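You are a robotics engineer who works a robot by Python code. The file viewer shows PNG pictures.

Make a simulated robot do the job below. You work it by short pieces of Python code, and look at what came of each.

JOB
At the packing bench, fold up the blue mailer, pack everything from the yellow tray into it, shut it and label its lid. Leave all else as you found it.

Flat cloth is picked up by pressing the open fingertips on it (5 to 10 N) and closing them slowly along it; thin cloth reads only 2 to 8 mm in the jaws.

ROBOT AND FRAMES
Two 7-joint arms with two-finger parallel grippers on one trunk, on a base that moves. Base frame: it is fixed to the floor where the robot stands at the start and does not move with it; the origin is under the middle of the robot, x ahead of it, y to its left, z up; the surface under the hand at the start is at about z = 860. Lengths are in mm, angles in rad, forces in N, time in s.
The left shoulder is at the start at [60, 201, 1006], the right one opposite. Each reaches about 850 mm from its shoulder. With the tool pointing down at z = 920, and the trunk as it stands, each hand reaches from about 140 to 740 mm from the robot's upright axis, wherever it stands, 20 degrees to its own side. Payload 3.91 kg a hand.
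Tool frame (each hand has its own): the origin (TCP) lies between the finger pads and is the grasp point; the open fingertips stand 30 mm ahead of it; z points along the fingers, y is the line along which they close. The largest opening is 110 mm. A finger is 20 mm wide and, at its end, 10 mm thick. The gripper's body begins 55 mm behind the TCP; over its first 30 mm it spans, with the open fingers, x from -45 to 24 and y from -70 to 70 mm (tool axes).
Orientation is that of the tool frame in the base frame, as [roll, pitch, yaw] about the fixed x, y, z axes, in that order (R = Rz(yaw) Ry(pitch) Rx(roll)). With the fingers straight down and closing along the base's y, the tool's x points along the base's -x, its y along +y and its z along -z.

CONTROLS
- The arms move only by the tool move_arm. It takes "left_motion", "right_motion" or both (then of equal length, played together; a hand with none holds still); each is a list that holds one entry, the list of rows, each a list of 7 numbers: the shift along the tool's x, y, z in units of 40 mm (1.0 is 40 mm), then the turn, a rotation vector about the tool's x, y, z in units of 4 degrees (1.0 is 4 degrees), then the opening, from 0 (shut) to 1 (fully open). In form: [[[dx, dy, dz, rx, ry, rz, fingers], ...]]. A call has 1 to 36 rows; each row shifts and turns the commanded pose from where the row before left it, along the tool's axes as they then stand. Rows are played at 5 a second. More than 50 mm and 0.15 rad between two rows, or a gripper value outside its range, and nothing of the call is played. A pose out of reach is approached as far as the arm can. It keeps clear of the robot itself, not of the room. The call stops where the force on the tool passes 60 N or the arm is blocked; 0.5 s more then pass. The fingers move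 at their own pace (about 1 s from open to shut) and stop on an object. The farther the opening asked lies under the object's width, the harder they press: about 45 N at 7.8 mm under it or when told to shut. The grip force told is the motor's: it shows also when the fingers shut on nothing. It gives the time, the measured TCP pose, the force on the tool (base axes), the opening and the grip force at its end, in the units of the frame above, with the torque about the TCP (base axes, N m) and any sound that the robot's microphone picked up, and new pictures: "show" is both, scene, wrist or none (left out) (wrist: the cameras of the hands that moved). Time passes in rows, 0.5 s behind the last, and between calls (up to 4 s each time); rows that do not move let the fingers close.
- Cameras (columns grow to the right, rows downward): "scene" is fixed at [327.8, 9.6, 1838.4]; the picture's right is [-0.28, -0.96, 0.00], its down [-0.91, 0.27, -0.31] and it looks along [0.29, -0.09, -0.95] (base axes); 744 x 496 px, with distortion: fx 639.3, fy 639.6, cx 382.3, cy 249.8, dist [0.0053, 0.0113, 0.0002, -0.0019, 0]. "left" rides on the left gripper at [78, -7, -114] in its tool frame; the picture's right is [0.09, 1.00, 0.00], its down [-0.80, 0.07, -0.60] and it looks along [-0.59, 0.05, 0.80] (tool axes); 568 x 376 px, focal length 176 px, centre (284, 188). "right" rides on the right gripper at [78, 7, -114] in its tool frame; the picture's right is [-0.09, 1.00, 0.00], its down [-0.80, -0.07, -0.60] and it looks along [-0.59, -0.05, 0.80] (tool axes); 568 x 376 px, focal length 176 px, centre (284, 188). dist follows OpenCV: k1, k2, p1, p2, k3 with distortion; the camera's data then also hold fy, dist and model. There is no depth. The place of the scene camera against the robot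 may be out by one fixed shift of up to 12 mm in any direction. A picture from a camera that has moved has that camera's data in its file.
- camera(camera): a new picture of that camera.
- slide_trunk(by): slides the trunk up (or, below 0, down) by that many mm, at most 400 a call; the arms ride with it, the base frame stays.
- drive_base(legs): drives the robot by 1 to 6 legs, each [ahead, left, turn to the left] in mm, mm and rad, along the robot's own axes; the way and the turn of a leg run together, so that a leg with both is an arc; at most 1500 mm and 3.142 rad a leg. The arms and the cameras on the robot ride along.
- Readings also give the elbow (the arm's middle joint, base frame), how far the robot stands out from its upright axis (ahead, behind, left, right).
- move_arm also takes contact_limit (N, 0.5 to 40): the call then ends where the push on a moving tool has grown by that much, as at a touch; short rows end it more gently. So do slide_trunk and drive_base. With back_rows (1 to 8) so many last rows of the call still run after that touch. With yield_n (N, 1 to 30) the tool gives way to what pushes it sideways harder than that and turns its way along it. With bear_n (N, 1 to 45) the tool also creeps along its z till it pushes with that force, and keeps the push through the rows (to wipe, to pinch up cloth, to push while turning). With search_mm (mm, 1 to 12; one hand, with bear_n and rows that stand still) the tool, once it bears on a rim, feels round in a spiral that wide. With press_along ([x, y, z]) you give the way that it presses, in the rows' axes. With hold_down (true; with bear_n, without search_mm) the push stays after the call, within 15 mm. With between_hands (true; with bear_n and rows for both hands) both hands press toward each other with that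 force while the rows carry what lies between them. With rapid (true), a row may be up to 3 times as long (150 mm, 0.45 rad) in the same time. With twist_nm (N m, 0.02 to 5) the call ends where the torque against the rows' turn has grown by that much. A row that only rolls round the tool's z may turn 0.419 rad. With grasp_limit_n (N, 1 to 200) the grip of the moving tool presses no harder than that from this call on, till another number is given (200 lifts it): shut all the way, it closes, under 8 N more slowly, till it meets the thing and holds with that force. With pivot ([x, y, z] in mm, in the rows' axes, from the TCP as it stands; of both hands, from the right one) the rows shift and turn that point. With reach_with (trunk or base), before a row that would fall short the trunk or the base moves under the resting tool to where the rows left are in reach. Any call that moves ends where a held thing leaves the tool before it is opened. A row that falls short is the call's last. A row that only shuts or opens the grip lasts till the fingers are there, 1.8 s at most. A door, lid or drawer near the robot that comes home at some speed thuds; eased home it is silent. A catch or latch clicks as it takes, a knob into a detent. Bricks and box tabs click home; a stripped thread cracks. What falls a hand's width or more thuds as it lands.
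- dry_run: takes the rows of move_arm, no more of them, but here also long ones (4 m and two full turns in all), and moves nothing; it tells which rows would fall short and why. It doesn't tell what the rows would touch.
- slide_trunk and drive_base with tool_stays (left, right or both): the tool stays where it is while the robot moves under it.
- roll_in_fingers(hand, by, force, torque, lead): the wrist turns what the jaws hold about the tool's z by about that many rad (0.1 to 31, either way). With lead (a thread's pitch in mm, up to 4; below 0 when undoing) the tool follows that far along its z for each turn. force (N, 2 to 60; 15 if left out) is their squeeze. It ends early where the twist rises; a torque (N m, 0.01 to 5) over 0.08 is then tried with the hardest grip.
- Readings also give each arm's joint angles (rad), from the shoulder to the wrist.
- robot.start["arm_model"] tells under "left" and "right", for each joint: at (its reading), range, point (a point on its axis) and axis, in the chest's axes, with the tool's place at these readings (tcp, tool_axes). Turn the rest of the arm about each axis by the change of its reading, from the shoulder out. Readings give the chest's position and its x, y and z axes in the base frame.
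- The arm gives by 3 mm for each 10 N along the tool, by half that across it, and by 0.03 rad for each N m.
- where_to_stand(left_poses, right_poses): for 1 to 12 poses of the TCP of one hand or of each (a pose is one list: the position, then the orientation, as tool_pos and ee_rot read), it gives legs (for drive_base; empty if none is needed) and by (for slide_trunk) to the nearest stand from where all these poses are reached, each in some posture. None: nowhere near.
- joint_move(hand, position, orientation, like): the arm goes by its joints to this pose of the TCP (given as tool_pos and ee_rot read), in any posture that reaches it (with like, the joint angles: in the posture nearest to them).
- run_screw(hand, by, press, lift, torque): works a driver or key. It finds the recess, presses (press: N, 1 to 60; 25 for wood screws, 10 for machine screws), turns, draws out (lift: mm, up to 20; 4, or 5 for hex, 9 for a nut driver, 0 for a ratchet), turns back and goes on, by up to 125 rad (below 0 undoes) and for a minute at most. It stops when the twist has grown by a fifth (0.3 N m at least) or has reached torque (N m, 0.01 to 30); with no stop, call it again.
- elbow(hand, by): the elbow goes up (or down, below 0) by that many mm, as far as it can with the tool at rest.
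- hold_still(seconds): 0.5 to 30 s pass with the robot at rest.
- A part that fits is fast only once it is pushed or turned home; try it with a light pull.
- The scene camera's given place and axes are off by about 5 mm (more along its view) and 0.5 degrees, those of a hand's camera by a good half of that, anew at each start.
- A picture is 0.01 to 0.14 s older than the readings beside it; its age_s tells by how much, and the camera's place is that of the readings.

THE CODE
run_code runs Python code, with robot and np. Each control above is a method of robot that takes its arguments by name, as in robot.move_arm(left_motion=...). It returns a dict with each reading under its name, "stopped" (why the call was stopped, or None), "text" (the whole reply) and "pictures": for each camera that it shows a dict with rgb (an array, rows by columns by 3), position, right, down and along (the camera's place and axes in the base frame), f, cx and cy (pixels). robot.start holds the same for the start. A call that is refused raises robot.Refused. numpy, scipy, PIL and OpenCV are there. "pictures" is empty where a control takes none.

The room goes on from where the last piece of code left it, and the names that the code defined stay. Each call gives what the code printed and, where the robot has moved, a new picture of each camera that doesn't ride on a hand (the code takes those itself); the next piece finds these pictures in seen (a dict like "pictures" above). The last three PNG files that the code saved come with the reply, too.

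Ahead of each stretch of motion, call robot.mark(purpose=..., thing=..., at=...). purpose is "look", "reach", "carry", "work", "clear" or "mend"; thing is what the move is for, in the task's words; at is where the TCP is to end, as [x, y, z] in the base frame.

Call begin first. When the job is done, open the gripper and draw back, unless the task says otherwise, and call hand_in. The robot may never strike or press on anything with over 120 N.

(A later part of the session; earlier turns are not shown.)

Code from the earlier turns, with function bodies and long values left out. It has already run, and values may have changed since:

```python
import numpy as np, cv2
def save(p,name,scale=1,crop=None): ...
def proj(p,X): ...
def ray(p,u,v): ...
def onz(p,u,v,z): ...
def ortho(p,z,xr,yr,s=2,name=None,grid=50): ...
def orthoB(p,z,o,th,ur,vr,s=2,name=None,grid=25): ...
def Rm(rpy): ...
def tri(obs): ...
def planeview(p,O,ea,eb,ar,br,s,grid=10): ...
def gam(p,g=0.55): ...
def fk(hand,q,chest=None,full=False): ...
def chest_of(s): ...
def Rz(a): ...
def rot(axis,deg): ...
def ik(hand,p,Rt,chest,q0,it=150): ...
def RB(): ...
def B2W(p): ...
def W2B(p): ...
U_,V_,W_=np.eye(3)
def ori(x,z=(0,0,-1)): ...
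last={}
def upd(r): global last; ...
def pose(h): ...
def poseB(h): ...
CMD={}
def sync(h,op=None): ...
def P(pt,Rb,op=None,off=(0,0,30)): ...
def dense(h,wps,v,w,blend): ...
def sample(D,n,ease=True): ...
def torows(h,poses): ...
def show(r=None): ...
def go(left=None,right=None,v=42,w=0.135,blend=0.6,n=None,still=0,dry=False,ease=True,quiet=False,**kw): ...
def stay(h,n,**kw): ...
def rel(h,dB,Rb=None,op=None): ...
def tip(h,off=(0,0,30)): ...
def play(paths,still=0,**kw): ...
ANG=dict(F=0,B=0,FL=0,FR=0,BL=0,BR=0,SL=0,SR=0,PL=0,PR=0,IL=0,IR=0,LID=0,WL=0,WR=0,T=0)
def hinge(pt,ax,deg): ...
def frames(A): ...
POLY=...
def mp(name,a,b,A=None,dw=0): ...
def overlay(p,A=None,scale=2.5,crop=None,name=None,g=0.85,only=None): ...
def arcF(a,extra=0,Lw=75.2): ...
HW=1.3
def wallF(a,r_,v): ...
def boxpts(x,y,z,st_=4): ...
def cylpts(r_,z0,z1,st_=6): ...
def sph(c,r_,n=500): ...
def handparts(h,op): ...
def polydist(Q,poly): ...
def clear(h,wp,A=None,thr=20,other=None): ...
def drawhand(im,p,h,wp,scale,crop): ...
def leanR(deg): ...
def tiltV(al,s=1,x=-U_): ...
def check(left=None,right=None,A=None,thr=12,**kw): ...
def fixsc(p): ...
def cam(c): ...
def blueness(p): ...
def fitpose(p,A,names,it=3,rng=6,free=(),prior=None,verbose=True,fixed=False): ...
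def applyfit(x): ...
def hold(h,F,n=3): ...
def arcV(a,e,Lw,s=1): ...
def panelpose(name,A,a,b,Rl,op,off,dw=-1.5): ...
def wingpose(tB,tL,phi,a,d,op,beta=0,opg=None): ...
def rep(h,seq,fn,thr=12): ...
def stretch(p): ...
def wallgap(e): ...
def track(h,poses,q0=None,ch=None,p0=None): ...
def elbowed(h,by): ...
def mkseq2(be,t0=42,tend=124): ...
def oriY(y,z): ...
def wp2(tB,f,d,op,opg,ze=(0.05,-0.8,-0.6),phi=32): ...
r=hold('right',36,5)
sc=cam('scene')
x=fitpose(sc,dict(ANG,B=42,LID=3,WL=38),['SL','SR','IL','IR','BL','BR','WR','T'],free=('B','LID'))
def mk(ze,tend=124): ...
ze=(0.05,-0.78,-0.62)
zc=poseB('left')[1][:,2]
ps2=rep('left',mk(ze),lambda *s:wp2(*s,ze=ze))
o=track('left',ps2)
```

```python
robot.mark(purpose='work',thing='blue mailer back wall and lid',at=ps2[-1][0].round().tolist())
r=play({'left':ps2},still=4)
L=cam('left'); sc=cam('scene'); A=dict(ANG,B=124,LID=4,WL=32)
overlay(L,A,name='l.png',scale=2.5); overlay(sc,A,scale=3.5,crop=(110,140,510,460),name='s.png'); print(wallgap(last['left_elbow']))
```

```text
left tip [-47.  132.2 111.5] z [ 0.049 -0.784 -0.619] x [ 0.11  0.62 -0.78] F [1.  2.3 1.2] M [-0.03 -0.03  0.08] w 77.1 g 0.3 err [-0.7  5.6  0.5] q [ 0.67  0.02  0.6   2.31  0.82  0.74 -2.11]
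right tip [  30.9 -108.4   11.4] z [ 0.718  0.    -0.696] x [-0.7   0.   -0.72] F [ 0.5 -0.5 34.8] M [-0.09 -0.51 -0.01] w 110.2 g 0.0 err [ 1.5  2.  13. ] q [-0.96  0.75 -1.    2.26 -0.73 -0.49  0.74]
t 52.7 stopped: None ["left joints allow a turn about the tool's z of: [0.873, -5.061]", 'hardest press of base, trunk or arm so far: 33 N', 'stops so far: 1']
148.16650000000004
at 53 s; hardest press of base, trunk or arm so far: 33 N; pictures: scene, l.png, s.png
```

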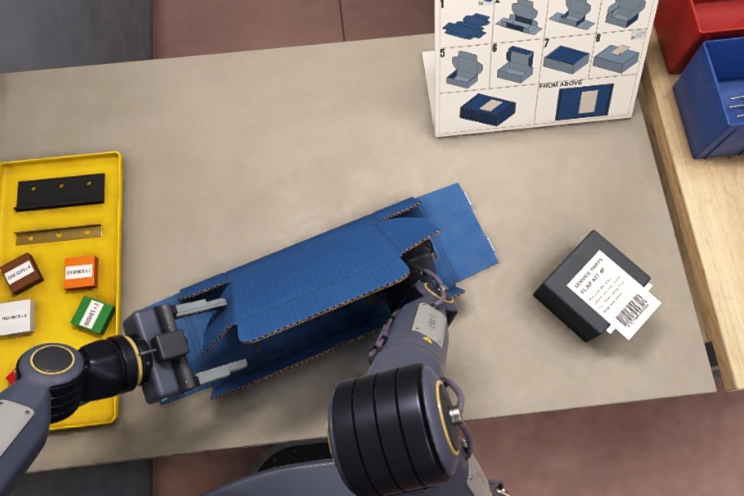

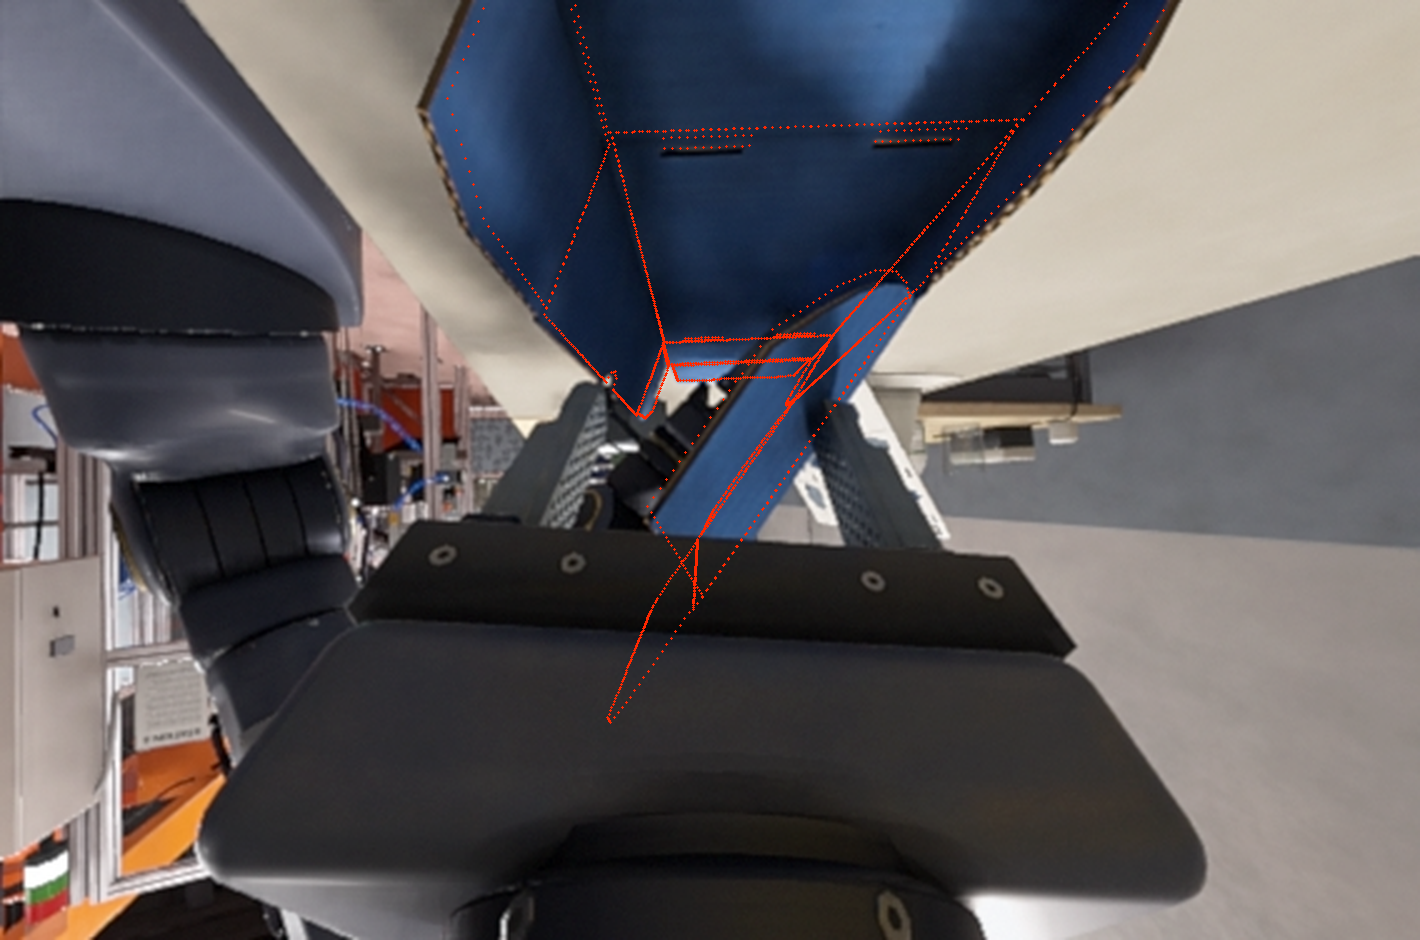

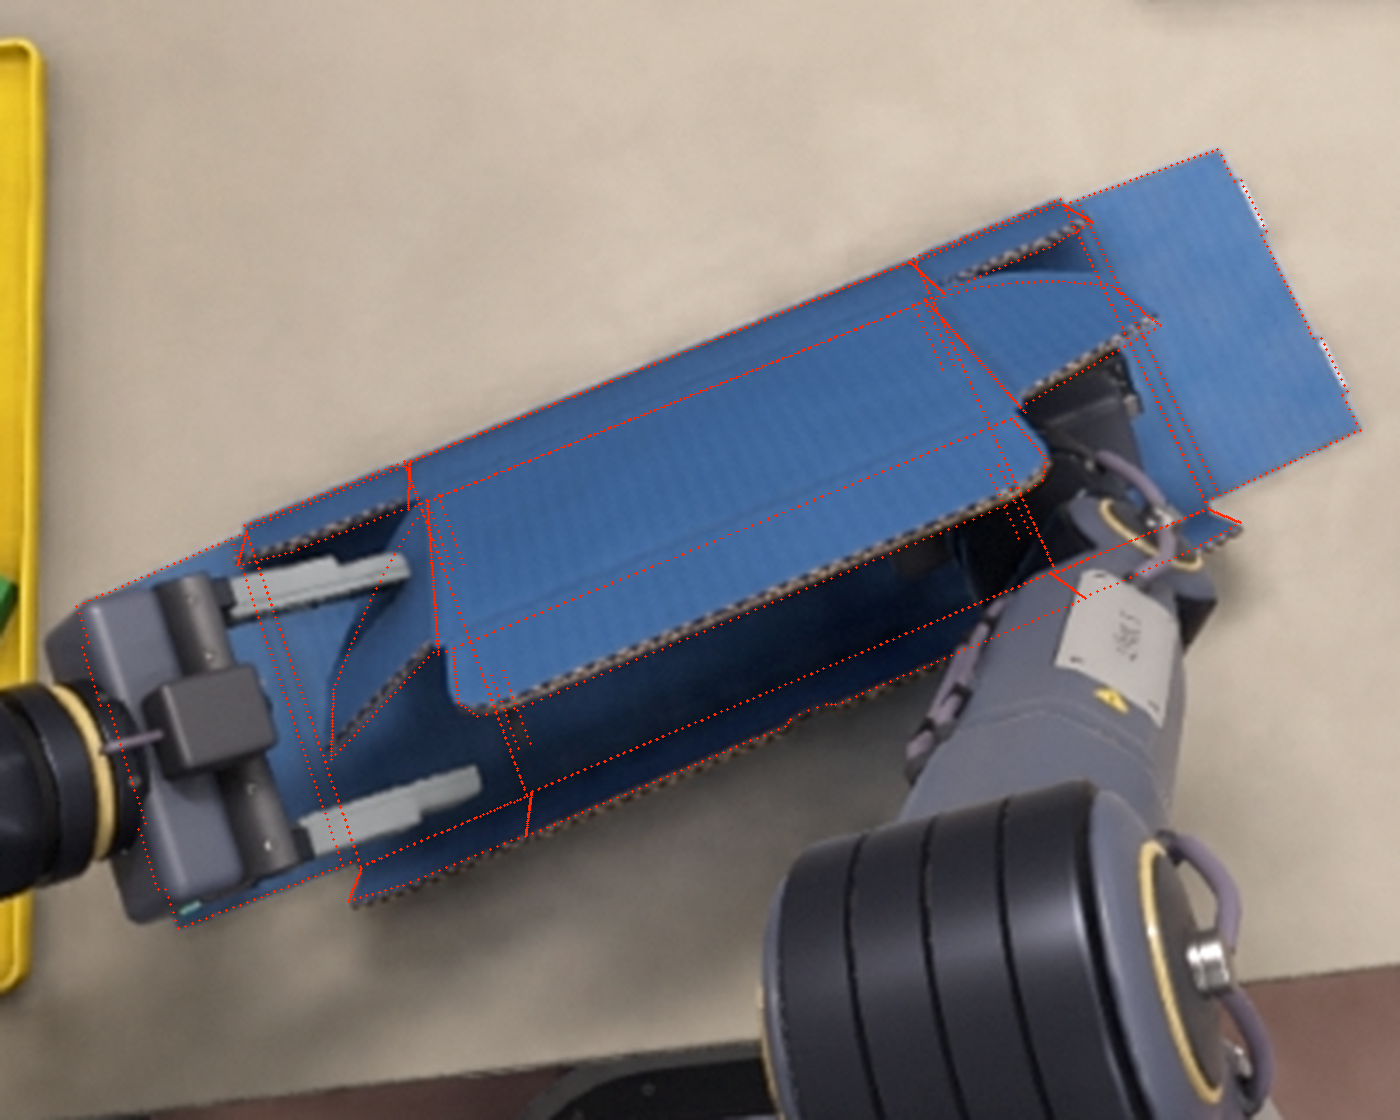

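```python
def resync(h,k=0.4):
    "commanded pose = measured pose minus the give under the present force"
    p,Rt=pose(h); CMD[h]=[p-k*np.array(last[h+'_ft_force']),Rt,CMD[h][2]]
resync('left',0.6)
seq=[(t,1.0,d,0.7,0.7) for t,d in ((120,13),(112,14),(103,16),(94,19),(85,22),(76,26),(68,30),(61,36),(56,45),(53,58),(52,72))]
ps=rep('left',seq,lambda *s:wp2(*s,phi=26))
o=track('left',ps); print([int(wallgap(a[1])) for a in o],o[-1][0].round(2))
rows=torows('left',ps); print(max(np.linalg.norm(r_[3:6]) for r_ in rows)*4)
robot.mark(purpose='clear',thing='blue mailer back wall and lid',at=ps[-1][0].round().tolist())
if min(wallgap(a[1]) for a in o)>40:
    r=play({'left':ps})
    L=cam('left'); sc=cam('scene')
    x=fitpose(sc,dict(ANG,B=58,LID=0,WL=20),['SL','SR','IL','IR','BR','WR','T'],free=('B','LID'),rng=10)
    A=dict(ANG,B=58+x[3],LID=x[4],WL=20)
    overlay(L,A,name='l.png',scale=2.5); overlay(sc,A,scale=3.5,crop=(110,40,510,420),name='s.png'); print(wallgap(last['left_elbow']))
```

```text
[120.    1.   13.    0.7   0.7] wrist [-49. 317. 256.] {'f+/LID': 5, 'f+/WL': 0} {'cam/F': 11}
[112.    1.   14.    0.7   0.7] wrist [-32. 315. 269.] {'f+/LID': 6, 'f+/WL': 0} {'cam/F': 11}
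[103.    1.   16.    0.7   0.7] wrist [-12. 314. 281.] {'f+/LID': 8, 'f+/WL': 0, 'body/WL': 11} {'cam/F': 11}
[94.   1.  19.   0.7  0.7] wrist [ 10. 314. 290.] {'f+/LID': 11, 'f+/WL': 0, 'body/WL': 11} {'cam/F': 11}
[85.   1.  22.   0.7  0.7] wrist [ 32. 315. 295.] {'f+/WL': 0} {'cam/F': 11}
[76.   1.  26.   0.7  0.7] wrist [ 54. 316. 297.] {'f+/WL': 0} {'cam/F': 11}
[68.   1.  30.   0.7  0.7] wrist [ 74. 317. 296.] {'f+/WL': 0} {'cam/F': 11}
[61.   1.  36.   0.7  0.7] wrist [ 91. 321. 294.] {'f+/WL': 0} {'cam/F': 11}
[56.   1.  45.   0.7  0.7] wrist [100. 328. 292.] {'f+/WL': 0} {'cam/F': 11}
[53.   1.  58.   0.7  0.7] wrist [103. 339. 293.] {'f+/WL': 0} {'cam/F': 11}
[52.   1.  72.   0.7  0.7] wrist [101. 351. 296.] {'f+/WL': 1} {'cam/F': 11}
[138, 135, 130, 123, 117, 111, 107, 104, 102, 101, 101] [ 0.54  0.34  0.43  1.7   0.52  0.98 -1.01]
6.989644851056253
left tip [113.4 161.  154.6] z [ 0.056 -0.798 -0.6  ] x [-0.66  0.42 -0.62] F [-0.1 -0.1  0.3] M [0.04 0.02 0.  ] w 77.0 g 0.1 err [ 0.6 -2.3 -0.3] q [ 0.54  0.33  0.42  1.71  0.53  0.97 -1.01]
right tip [  30.9 -108.7   11.4] z [ 0.718  0.    -0.696] x [-0.7   0.   -0.72] F [-0.3 -0.5 35.1] M [-0.1  -0.48  0.01] w 110.2 g 0.0 err [ 1.5  1.8 13. ] q [-0.97  0.75 -1.    2.26 -0.73 -0.49  0.74]
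t 55.9 stopped: None ["left joints allow a turn about the tool's z of: [3.316, -4.189]", 'hardest press of base, trunk or arm so far: 33 N', 'stops so far: 1']
fit 240 pts du,dv,dth [-0.33 -0.33  0.01] {'B': np.float64(52.6), 'LID': np.float64(-0.1)} med 0.26
105.71349999999995
at 56 s; hardest press of base, trunk or arm so far: 33 N; pictures: scene, l.png, s.png
```

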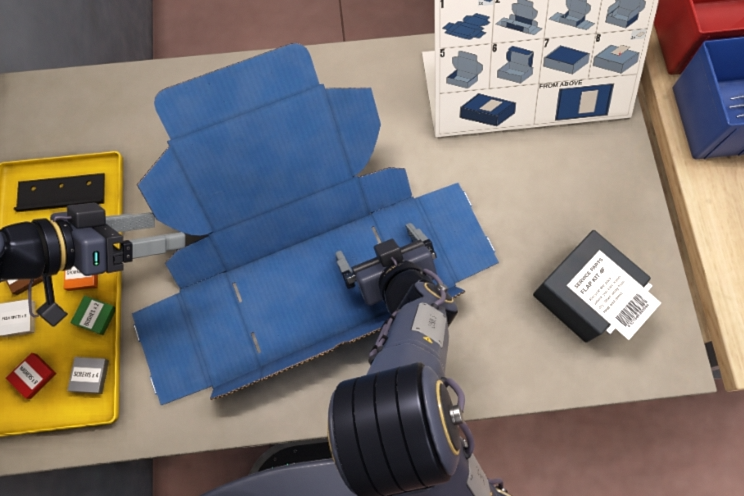

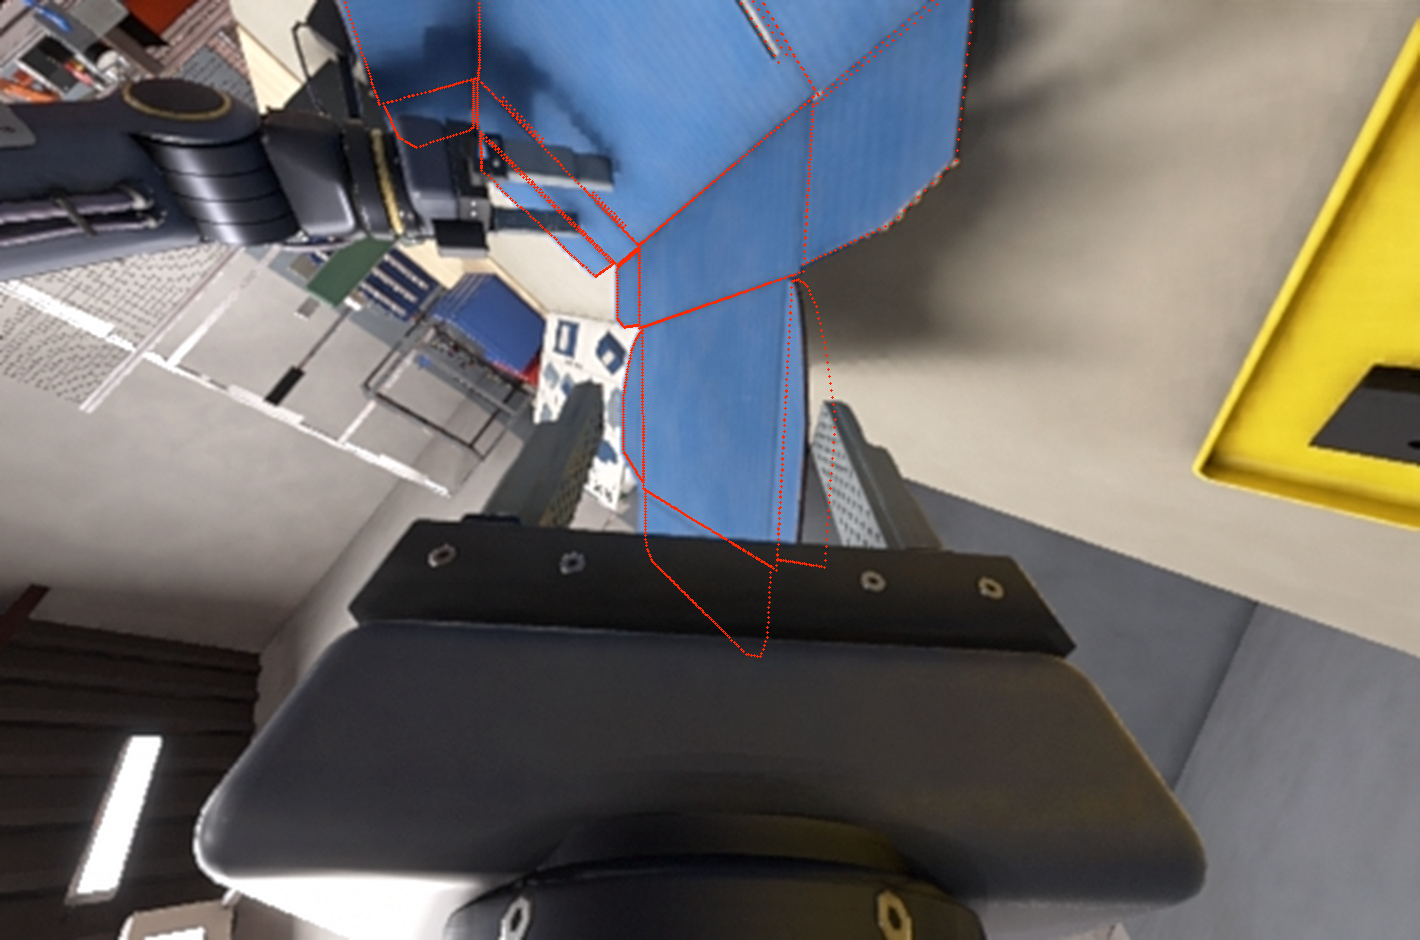

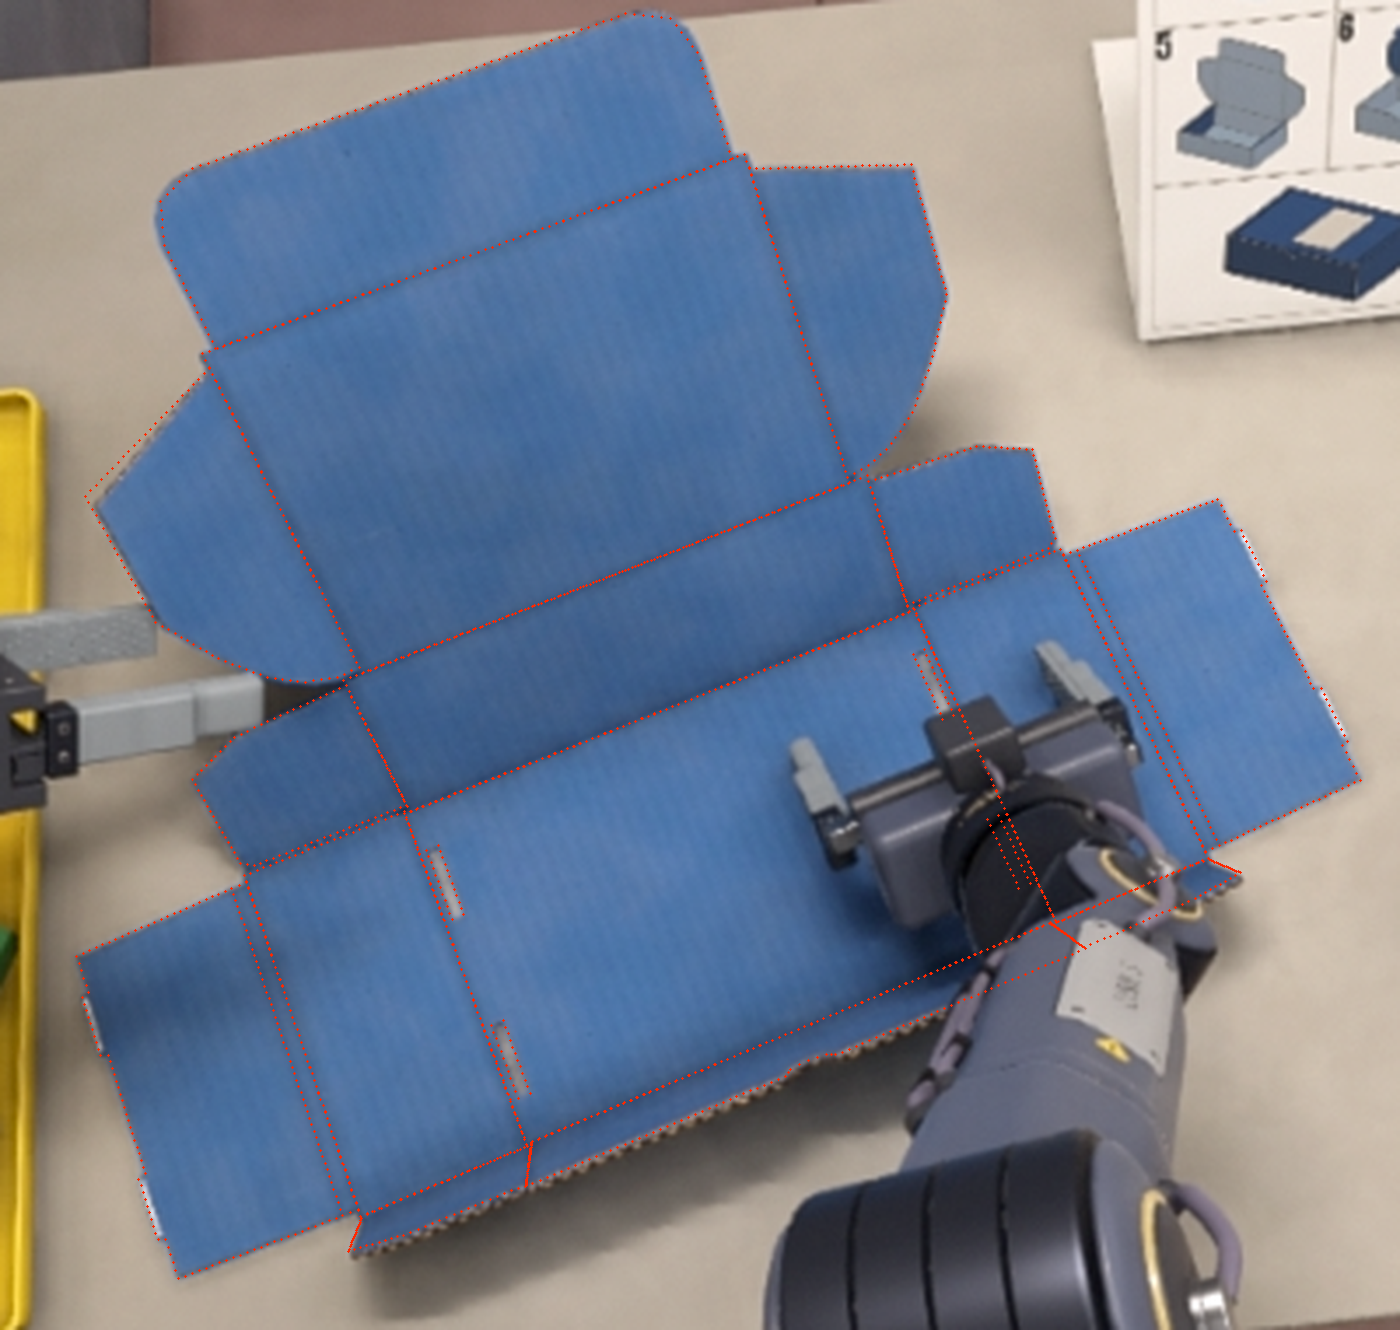

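```python
applyfit(x); ANG.update(B=52.6,LID=0,WL=28,F=66); resync('left',0)
pB,RBr=poseB('right'); zr=RBr[:,2]
R_hr=ori(-V_)
t0=pB+30*zr
rw=[P(t0-zr*18+[0,0,6],RBr,1),P(t0-zr*50+[0,-10,14],RBr,1),P((-5,-190,85),ori((-1,-0.5,0),(0.45,0,-0.9)),1),P((0,-250,45),R_hr,1),P((0,-250,9),R_hr,1)]
def touchpose(name,A,a,b,Rb,op,names=None,gap=0):
    "stick tip aimed at blank point (a,b), set off the panel's outer face till the fingers just touch"
    T=frames(A); Tn=T[name]; pt=(Tn@np.array([a,b,HW,1]))[:3]; nrm=-Tn[:3,2]
    d=handparts('left',op); F=np.vstack([d['f+'],d['f-']])-[0,0,30]; F=F@Rb.T
    for s in np.arange(45,-1,-0.5):
        X=pt+nrm*s+F
        if min(polydist((X-T[k][:3,3])@T[k][:3,:3],POLY[k]).min() for k in (names or [name]))<1.5+gap: break
    return P(pt+nrm*s,Rb,op)
def lerp(t,ts,vs): return np.array([np.interp(t,ts,[v[i] for v in vs]) for i in range(len(vs[0]))])
def wp3(t,a,b,gap=0):
    A=dict(ANG,B=t,LID=np.interp(t,[53,100,155,170],[0,3,1,-6]),WL=30,F=np.interp(t,[152,168],[ANG['F'],45]))
    z=lerp(t,[53,90,125,160],[(0,-0.8,-0.6),(-0.12,-0.74,-0.66),(-0.08,-0.5,-0.86),(0,-0.22,-0.97)])
    xx=lerp(t,[53,110],[(-0.66,0.42,-0.62),(-0.1,0.9,-0.5)])
    nm='WL' if b>114.5 else ('LID' if a>156.5 else 'B')
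    return touchpose(nm,A,a,b,ori(xx,z),0,['WL','LID','B','BL'],gap),A
ts=[53,53,55,61,69,78,87,96,105,114,123,132,141,150,157,163,167,169]
seq3=[(t,np.interp(t,[90,140],[224,165]),b) for t,b in zip(ts,[178,156,142,138,134,130,124,116,108,102,98,96,95,95,95,95,95,95])]
ps3=[]
for s in seq3:
    wp,A=wp3(*s,gap=2 if s[0]==53 else 0); ps3.append(wp); print(np.round(s),W2B(wp[0]+30*wp[1][:,2]).round(),{k:v for k,v in clear('left',wp,A,12,rw[-1]).items() if k[0]!='f'},{k:v for k,v in clear('right',rw[-1],A,15).items() if 'bench' not in k})
lw=[(ps3[0][0]-ps3[0][1][:,2]*14,ps3[0][1],0)]
check(lw,rw,thr=9)
PS=go(left=lw,right=rw,dry=True); o=track('right',PS['right']); print(o[-1][0].round(2),W2B(o[-1][1]).round())
o=track('left',PS['left']+ps3); print([int(wallgap(a[1])) for a in o],o[-1][0].round(2))
```

```text
[ 53. 224. 178.] [151. 176. 127.] {} {}
[ 53. 224. 156.] [162. 159. 119.] {} {}
[ 55. 224. 142.] [162. 145. 119.] {} {}
[ 61. 224. 138.] [149. 141. 127.] {} {}
[ 69. 224. 134.] [131. 137. 135.] {} {}
[ 78. 224. 130.] [111. 133. 141.] {} {}
[ 87. 224. 124.] [ 90. 128. 144.] {} {}
[ 96. 217. 116.] [ 72. 121. 137.] {'body/WL': 12} {}
[105. 206. 108.] [ 59. 108. 126.] {} {}
[114. 196. 102.] [ 44. 102. 111.] {} {}
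[123. 185.  98.] [34. 98. 95.] {} {}
[132. 174.  96.] [26. 96. 78.] {} {}
[141. 165.  95.] [22. 95. 62.] {} {}
[150. 165.  95.] [12. 95. 51.] {} {}
[157. 165.  95.] [ 7. 95. 41.] {} {}
[163. 165.  95.] [ 3. 95. 33.] {} {}
[167. 165.  95.] [ 1. 95. 27.] {} {}
[169. 165.  95.] [ 1. 95. 24.] {} {}
dry 17 every row is in reach
0 left {'f+/WL': 0}
1 left {'f+/WL': 1}
2 left {'f+/WL': 2}
3 left {'f+/WL': 2}
4 left {'f+/WL': 3}
5 left {'f+/WL': 4}
6 left {'f+/WL': 4}
7 left {'f+/WL': 5}
8 left {'f+/WL': 6}
9 left {'f+/WL': 7}
10 left {'f+/WL': 7}
11 left {'f+/WL': 8}
12 left {'f+/WL': 9, 'f-/WL': 8}
13 left {'f-/WL': 5}
14 left {'f-/WL': 5}
15 left {'f-/WL': 6}
16 left {'f-/WL': 6}
dry 17 every row is in reach
[ 0.33  0.62  0.4   1.55 -0.66  1.11 -1.52] [-279. -263.  383.]
[101, 100, 99, 97, 96, 95, 94, 93, 92, 91, 90, 89, 88, 87, 86, 85, 84, 85, 86, 90, 93, 96, 99, 102, 108, 117, 125, 133, 142, 153, 165, 175, 180, 181, 181] [-0.15  0.47  0.23  1.95 -0.37  0.76 -0.57]
at 56 s; hardest press of base, trunk or arm so far: 33 N; pictures: scene
```

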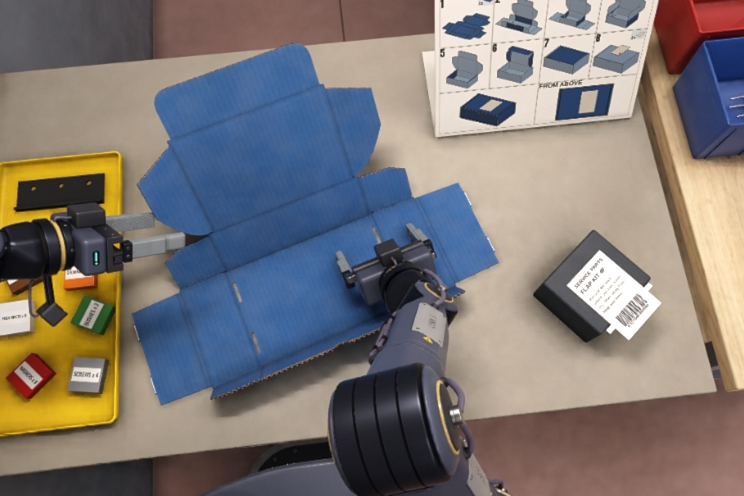

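```python
p_,R_,_=CMD['left']
lw=[(p_-R_[:,2]*14+R_[:,1]*4,R_,0.62),(ps3[0][0]-ps3[0][1][:,2]*20,ps3[0][1],0)]
robot.mark(purpose='reach',thing='blue mailer right side panel (hold down)',at=rw[-1][0].round().tolist())
r=go(left=lw,right=rw)
print(W2B(last['right_elbow']))
robot.mark(purpose='work',thing='blue mailer right side panel (hold down)',at=(rw[-1][0]-[0,0,6]).round().tolist())
r=go(right=[rel('right',(0,0,-4))],n=1,still=4,bear_n=36,hold_down=True); CMD['right'][0]=CMD['right'][0]-[0,0,12]
sc=cam('scene'); x=fitpose(sc,ANG,['SL','SR','IL','IR','BR','WR','T'],free=('B','LID'))
overlay(sc,ANG,scale=3.5,crop=(110,40,510,420),name='s.png');
```

```text
left tip [151.7 193.9 138.8] z [-0.004 -0.797 -0.603] x [-0.67  0.45 -0.59] F [ 0.2 -0.6  0.6] M [ 0.03 -0.    0.  ] w 0.0 g 34.5 err [ 0.4  1.3 -0.4] q [ 0.57  0.46  0.38  1.52  0.46  1.13 -1.02]
right tip [-2.000e-01 -2.493e+02  7.500e+00] z [-0.028  0.002 -1.   ] x [-0. -1. -0.] F [ 0.1  0.1 -0.3] M [ 0.01  0.01 -0.01] w 110.2 g 0.0 err [ 0.7  0.6 -1.5] q [ 0.31  0.62  0.38  1.54 -0.64  1.13 -1.53]
t 61.1 stopped: None ["left joints allow a turn about the tool's z of: [2.967, -4.189]", "right joints allow a turn about the tool's z of: [5.76, -1.745]", 'hardest press of base, trunk or arm so far: 33 N', 'stops so far: 1']
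[-274.59998543 -260.16838866  380.9       ]
left tip [149.7 194.5 138.3] z [-0.003 -0.798 -0.602] x [-0.66  0.45 -0.6 ] F [-0.6  0.1  0.6] M [-0.01  0.02 -0.04] w 0.0 g 34.3 err [-1.6  2.  -0.9] q [ 0.56  0.46  0.38  1.51  0.46  1.13 -1.02]
right tip [   1.6 -250.8    3.6] z [-0.001 -0.003 -1.   ] x [ 0. -1.  0.] F [-7.1 -0.3 38.5] M [ 0.01 -0.42  0.01] w 109.5 g 0.0 err [ 1.6 -0.7 -1.4] q [ 0.32  0.62  0.38  1.56 -0.65  1.09 -1.52]
t 62.2 stopped: None ["right joints allow a turn about the tool's z of: [5.76, -1.745]", 'hardest press of base, trunk or arm so far: 33 N', 'stops so far: 1']
fit 206 pts du,dv,dth [-4.98 -1.19  0.82] {'B': np.float64(47.6), 'LID': np.float64(-0.4)} med 0.28
at 62 s; hardest press of base, trunk or arm so far: 33 N; pictures: scene, s.png
```

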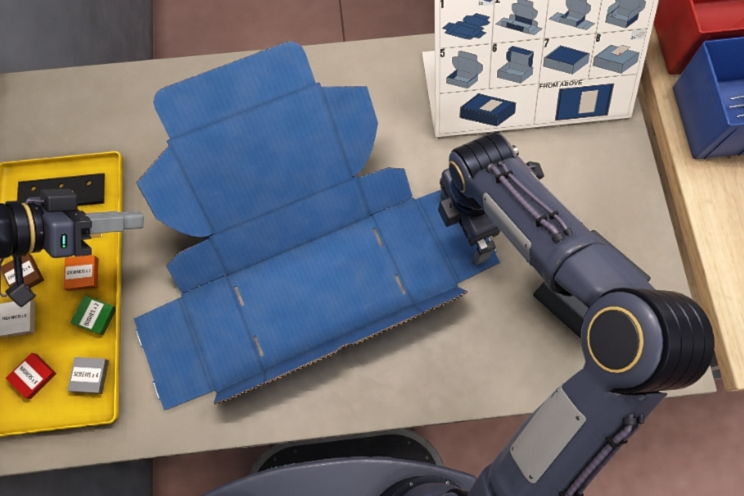

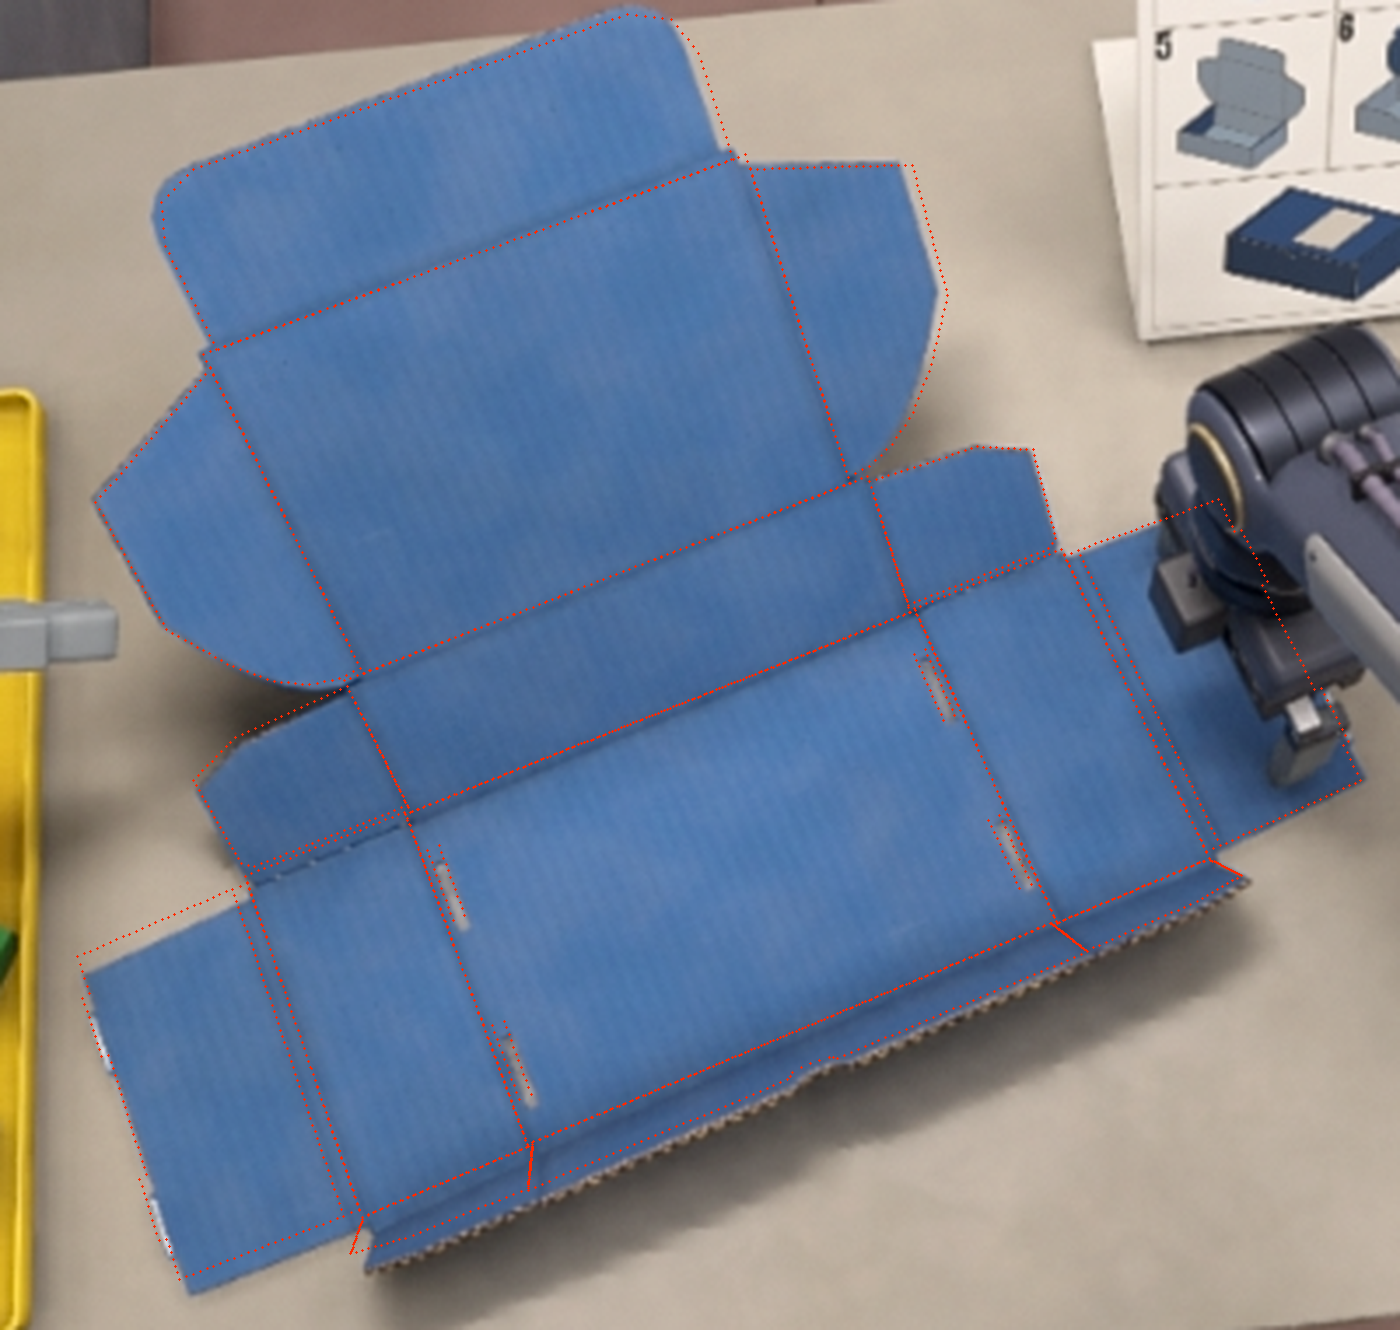

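```python
applyfit(x); ANG.update(B=47.5,F=64)
def wp3(t,a,b,gap=0):
    A=dict(ANG,B=t,LID=np.interp(t,[53,100,155,170],[0,3,1,-6]),WL=30 if t>48 else 26,F=np.interp(t,[152,168],[ANG['F'],45]))
    z=lerp(t,[47,90,125,160],[(-0.04,-0.82,-0.57),(-0.12,-0.74,-0.66),(-0.08,-0.5,-0.86),(0,-0.22,-0.97)])
    xx=lerp(t,[47,110],[(-0.66,0.42,-0.62),(-0.1,0.9,-0.5)])
    nm='WL' if b>114.5 else ('LID' if a>156.5 else 'B')
    return touchpose(nm,A,a,b,ori(xx,z),0,['WL','LID','B','BL'],gap),A
ts=[47,47,51,59,68,78,87,96,105,114,123,132,141,150,157,163,167,169]
seq3=[(t,np.interp(t,[90,140],[224,165]),b) for t,b in zip(ts,[176,156,143,138,134,130,124,116,108,102,98,96,95,95,95,95,95,95])]
ps3=[wp3(*s,gap=5 if s[0]==47 else 0)[0] for s in seq3]
ps3=[(ps3[0][0]-ps3[0][1][:,2]*20,ps3[0][1],0)]+ps3
print(clear('left',ps3[0],ANG,15),clear('left',ps3[1],ANG,15))
rows=torows('left',ps3); print(max(np.linalg.norm(r_[3:6]) for r_ in rows)*4,max(np.linalg.norm(r_[:3]) for r_ in rows)*40)
o=track('left',ps3); print(min(wallgap(a[1]) for a in o)); print(robot.dry_run(left_motion=[rows])['text'])
robot.mark(purpose='work',thing='blue mailer back wall and lid',at=ps3[-1][0].round().tolist())
r=play({'left':ps3},still=3,) 
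L=cam('left'); sc=cam('scene'); A=wp3(*seq3[-1])[1]
overlay(L,A,name='l.png',scale=2.5); overlay(sc,A,scale=3.5,crop=(110,170,510,490),name='s.png');
```

```text
{'f-/WL': 13} {'f-/WL': 8}
6.769393791610893 24.15712639398338
75.17870808843475
every row is in reach
left tip [ 9.1 94.3 50.3] z [ 0.033 -0.226 -0.974] x [-0.09  0.97 -0.23] F [-2.4  0.2 12.5] M [0.   0.02 0.  ] w 9.9 g 0.1 err [ 7.5 -0.6 25.9] q [-0.15  0.4   0.26  1.95 -0.38  0.81 -0.54]
right tip [   3.6 -250.4    3. ] z [ 0.001 -0.003 -1.   ] x [-0.01 -1.    0.  ] F [1.  0.1 5.1] M [ 0.1   0.3  -0.06] w 110.0 g 0.1 err [ 0.6 -0.7 11.4] q [ 0.32  0.62  0.38  1.56 -0.65  1.09 -1.52]
t 66.8 stopped: stopped in row 21 (left hand): the force on the tool passed its limit at 74 N (the readings are from after the stop); the commanded pose is now the measured one ["left joints allow a turn about the tool's z of: [3.142, -4.887]", 'hardest press of base, trunk or arm so far: 33 N', 'stops so far: 2, the hardest at 74 N', 'stopped in row 21 (left hand): the force on the tool passed its limit at 74 N (the readings are from after the stop); the commanded pose is now the measured one']
at 67 s; hardest force stop 74 N; hardest press of base, trunk or arm so far: 33 N; pictures: scene, l.png, s.png
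```

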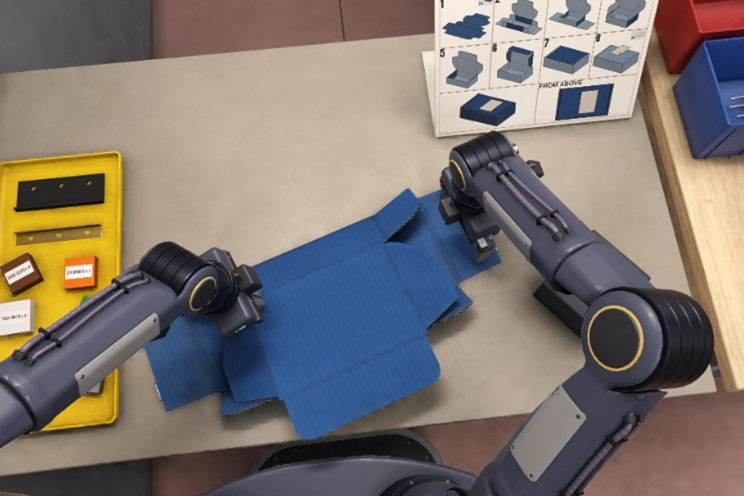

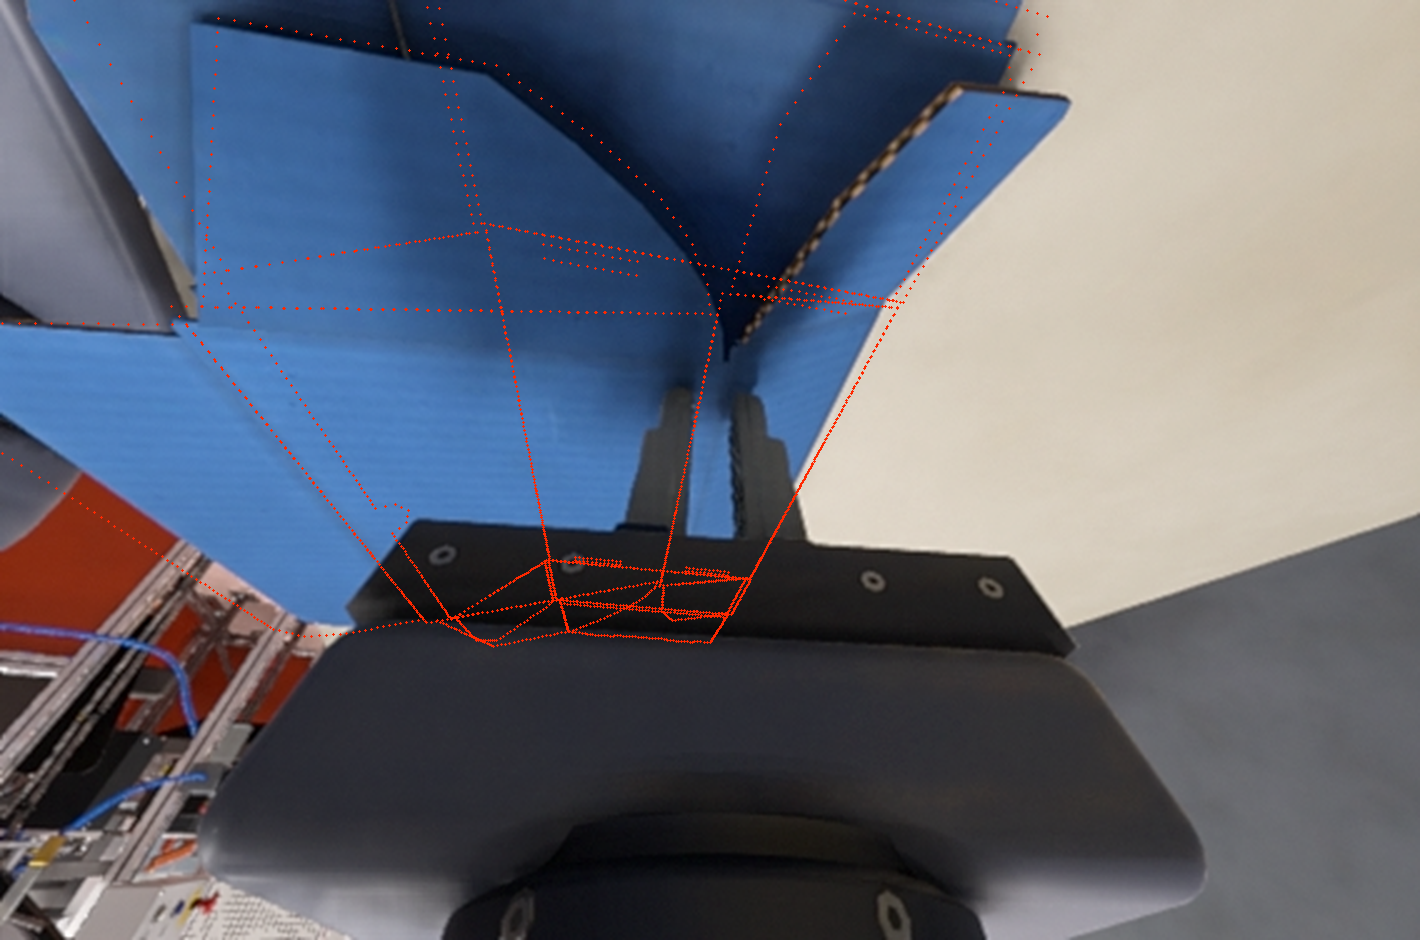

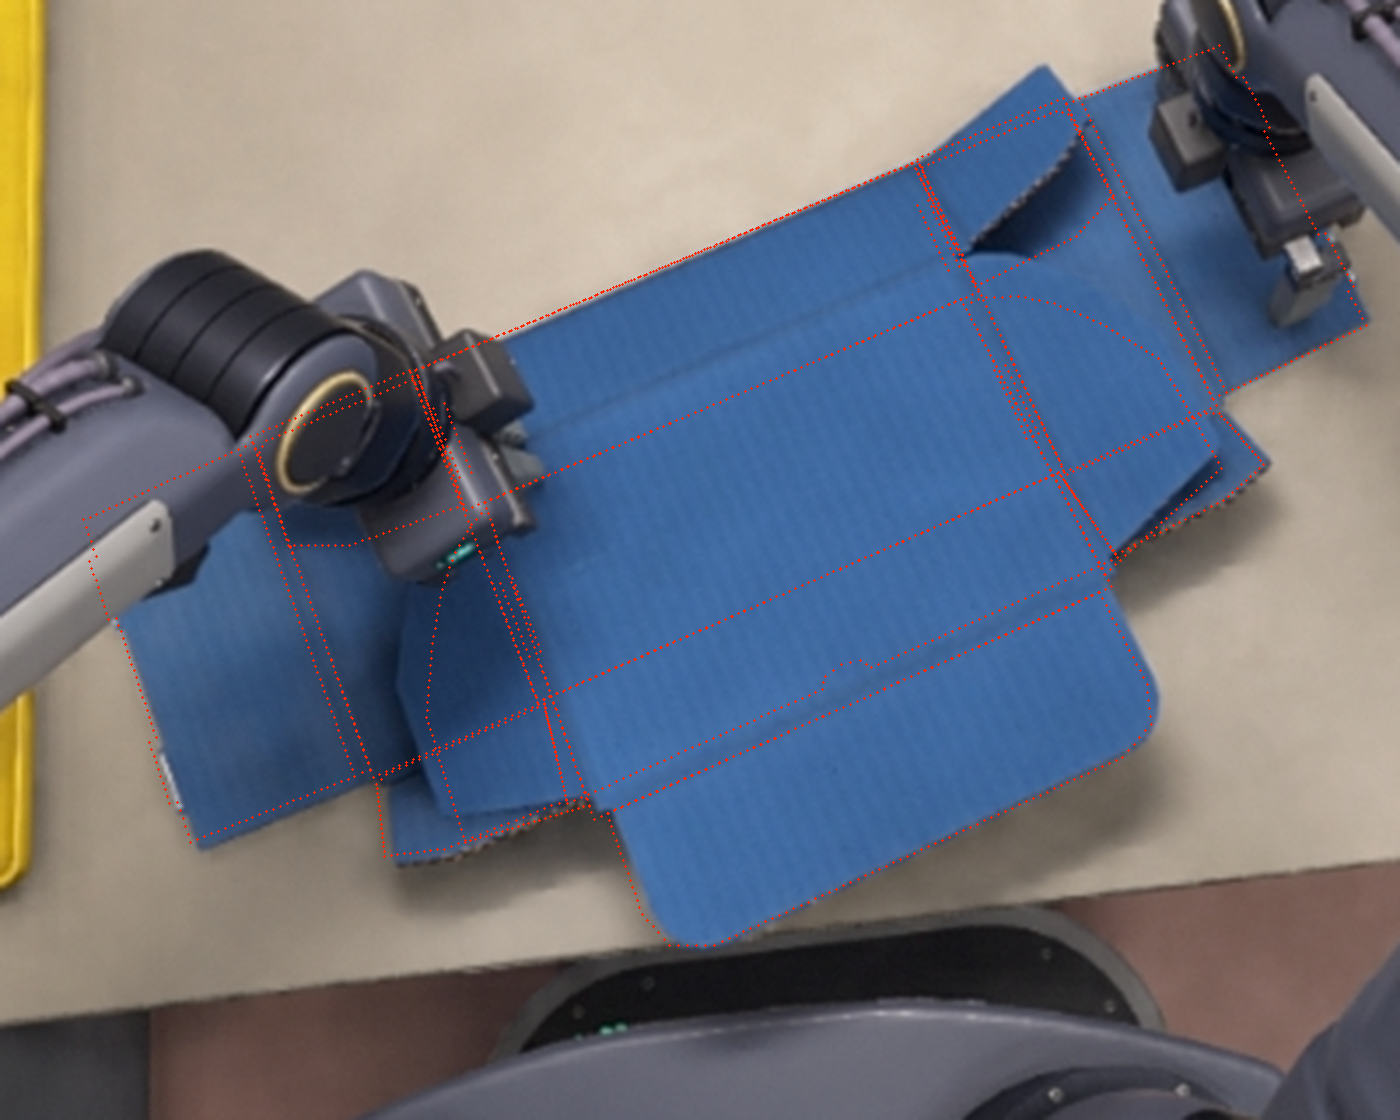

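```python
sync('left',0.09); sync('right')
robot.mark(purpose='mend',thing='blue mailer right side panel (hold down)',at=pose('right')[0].round().tolist())
r=hold('right',34,4)
sc=cam('scene'); x=fitpose(sc,ANG,['IL','IR'],rng=5)
def wp4(t,a,b,gap=0,op=0):
    A=dict(ANG,B=t,LID=np.interp(t,[60,120,138],[13,16,24]),WL=26,F=60)
    z=lerp(t,[60,85,115,140],[(-0.04,-0.82,-0.57),(-0.1,-0.74,-0.66),(-0.06,-0.5,-0.86),(0.02,-0.25,-0.97)])
    xx=lerp(t,[60,110],[(-0.45,0.55,-0.7),(-0.1,0.9,-0.5)])
    nm='WL' if b>114.5 else ('LID' if a>156.5 else 'B')
    return touchpose(nm,A,a,b,ori(xx,z),0,['WL','LID','B','BL'],gap),A
seq4=[(134,166,96),(127,172,97),(119,181,99),(110,192,104),(101,203,111),(92,212,121),(83,219,131),(74,222,141),(66,224,152),(60,224,166),(57,224,180)]
ps4=[]
for s in seq4:
    wp,A=wp4(*s); ps4.append(wp); print(s,W2B(wp[0]+30*wp[1][:,2]).round(),{k:v for k,v in clear('left',wp,A,12).items() if k[0]!='f'})
ps4.append((ps4[-1][0]-ps4[-1][1][:,2]*16,ps4[-1][1],0))
rows=torows('left',ps4); print(max(np.linalg.norm(r_[3:6]) for r_ in rows)*4,max(np.linalg.norm(r_[:3]) for r_ in rows)*40,tip('left'))
o=track('left',ps4); print(min(wallgap(a[1]) for a in o)); print(robot.dry_run(left_motion=[rows])['text'])
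```

```text
left tip [ 7.5 94.7 48. ] z [ 0.031 -0.231 -0.972] x [-0.09  0.97 -0.23] F [-0.6 -3.   9.5] M [-0.09  0.09 -0.01] w 0.0 g 0.0 err [-1.5  0.5 -2.3] q [-0.15  0.4   0.26  1.95 -0.37  0.79 -0.54]
right tip [   3.7 -250.2    2.6] z [ 0.001 -0.005 -1.   ] x [-0.01 -1.    0.  ] F [-3.2  0.1 35.9] M [0.09 0.31 0.  ] w 110.0 g 0.0 err [0. 0. 0.] q [ 0.31  0.63  0.38  1.56 -0.65  1.09 -1.52]
t 68.0 stopped: None ["right joints allow a turn about the tool's z of: [5.76, -1.745]", 'hardest press of base, trunk or arm so far: 33 N', 'stops so far: 2, the hardest at 74 N']
fit 59 pts du,dv,dth [-0.85 -1.24  0.3 ] {} med 0.13
(134, 166, 96) [23. 96. 67.] {}
(127, 172, 97) [28. 97. 79.] {}
(119, 181, 99) [35. 99. 93.] {}
(110, 192, 104) [ 45. 104. 108.] {}
(101, 203, 111) [ 57. 111. 122.] {}
(92, 212, 121) [ 68. 125. 132.] {}
(83, 219, 131) [ 85. 134. 139.] {}
(74, 222, 141) [103. 143. 139.] {}
(66, 224, 152) [118. 153. 138.] {}
(60, 224, 166) [126. 166. 135.] {}
(57, 224, 180) [128. 178. 134.] {}
6.601331754456637 22.146911172875186 [ 7.48895024 94.65682669 48.02564682]
85.16203939426748
every row is in reach
at 68 s; hardest press of base, trunk or arm so far: 33 N; pictures: scene
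```

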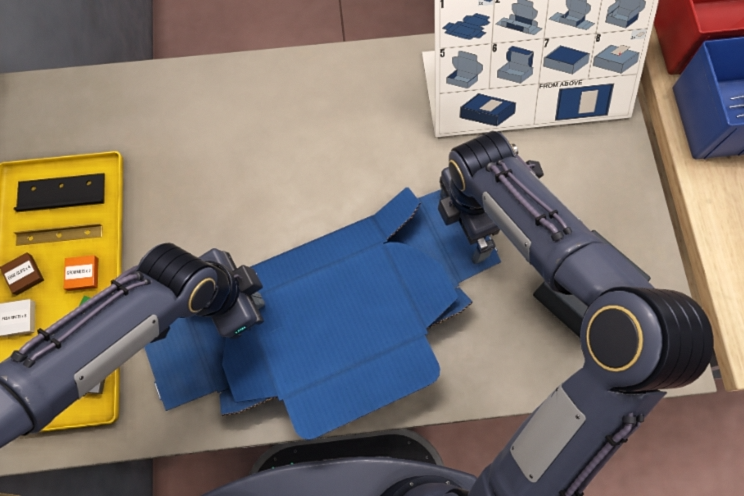

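```python
robot.mark(purpose='work',thing='blue mailer back wall (set the crease)',at=pose('left')[0].round().tolist())
for s in (1,4,5):
    r=upd(robot.hold_still(seconds=s)); print(r['clock'],(np.array(r['left_ft_force'])@RB()).round(2),(np.array(r['right_ft_force'])@RB()).round(1),tip('left').round(1))
```

```text
69.0 [-1.16 -2.57  9.5 ] [-3.5  1.1 35.1] [ 7.4 94.6 47.7]
73.0 [-1.36 -2.54  8.2 ] [-3.5 -0.3 35.9] [ 7.  95.  49.2]
78.0 [-0.79 -2.82  7.9 ] [-4.5  0.  35.3] [ 7.  95.1 49. ]
at 78 s; hardest press of base, trunk or arm so far: 33 N; pictures: scene
```

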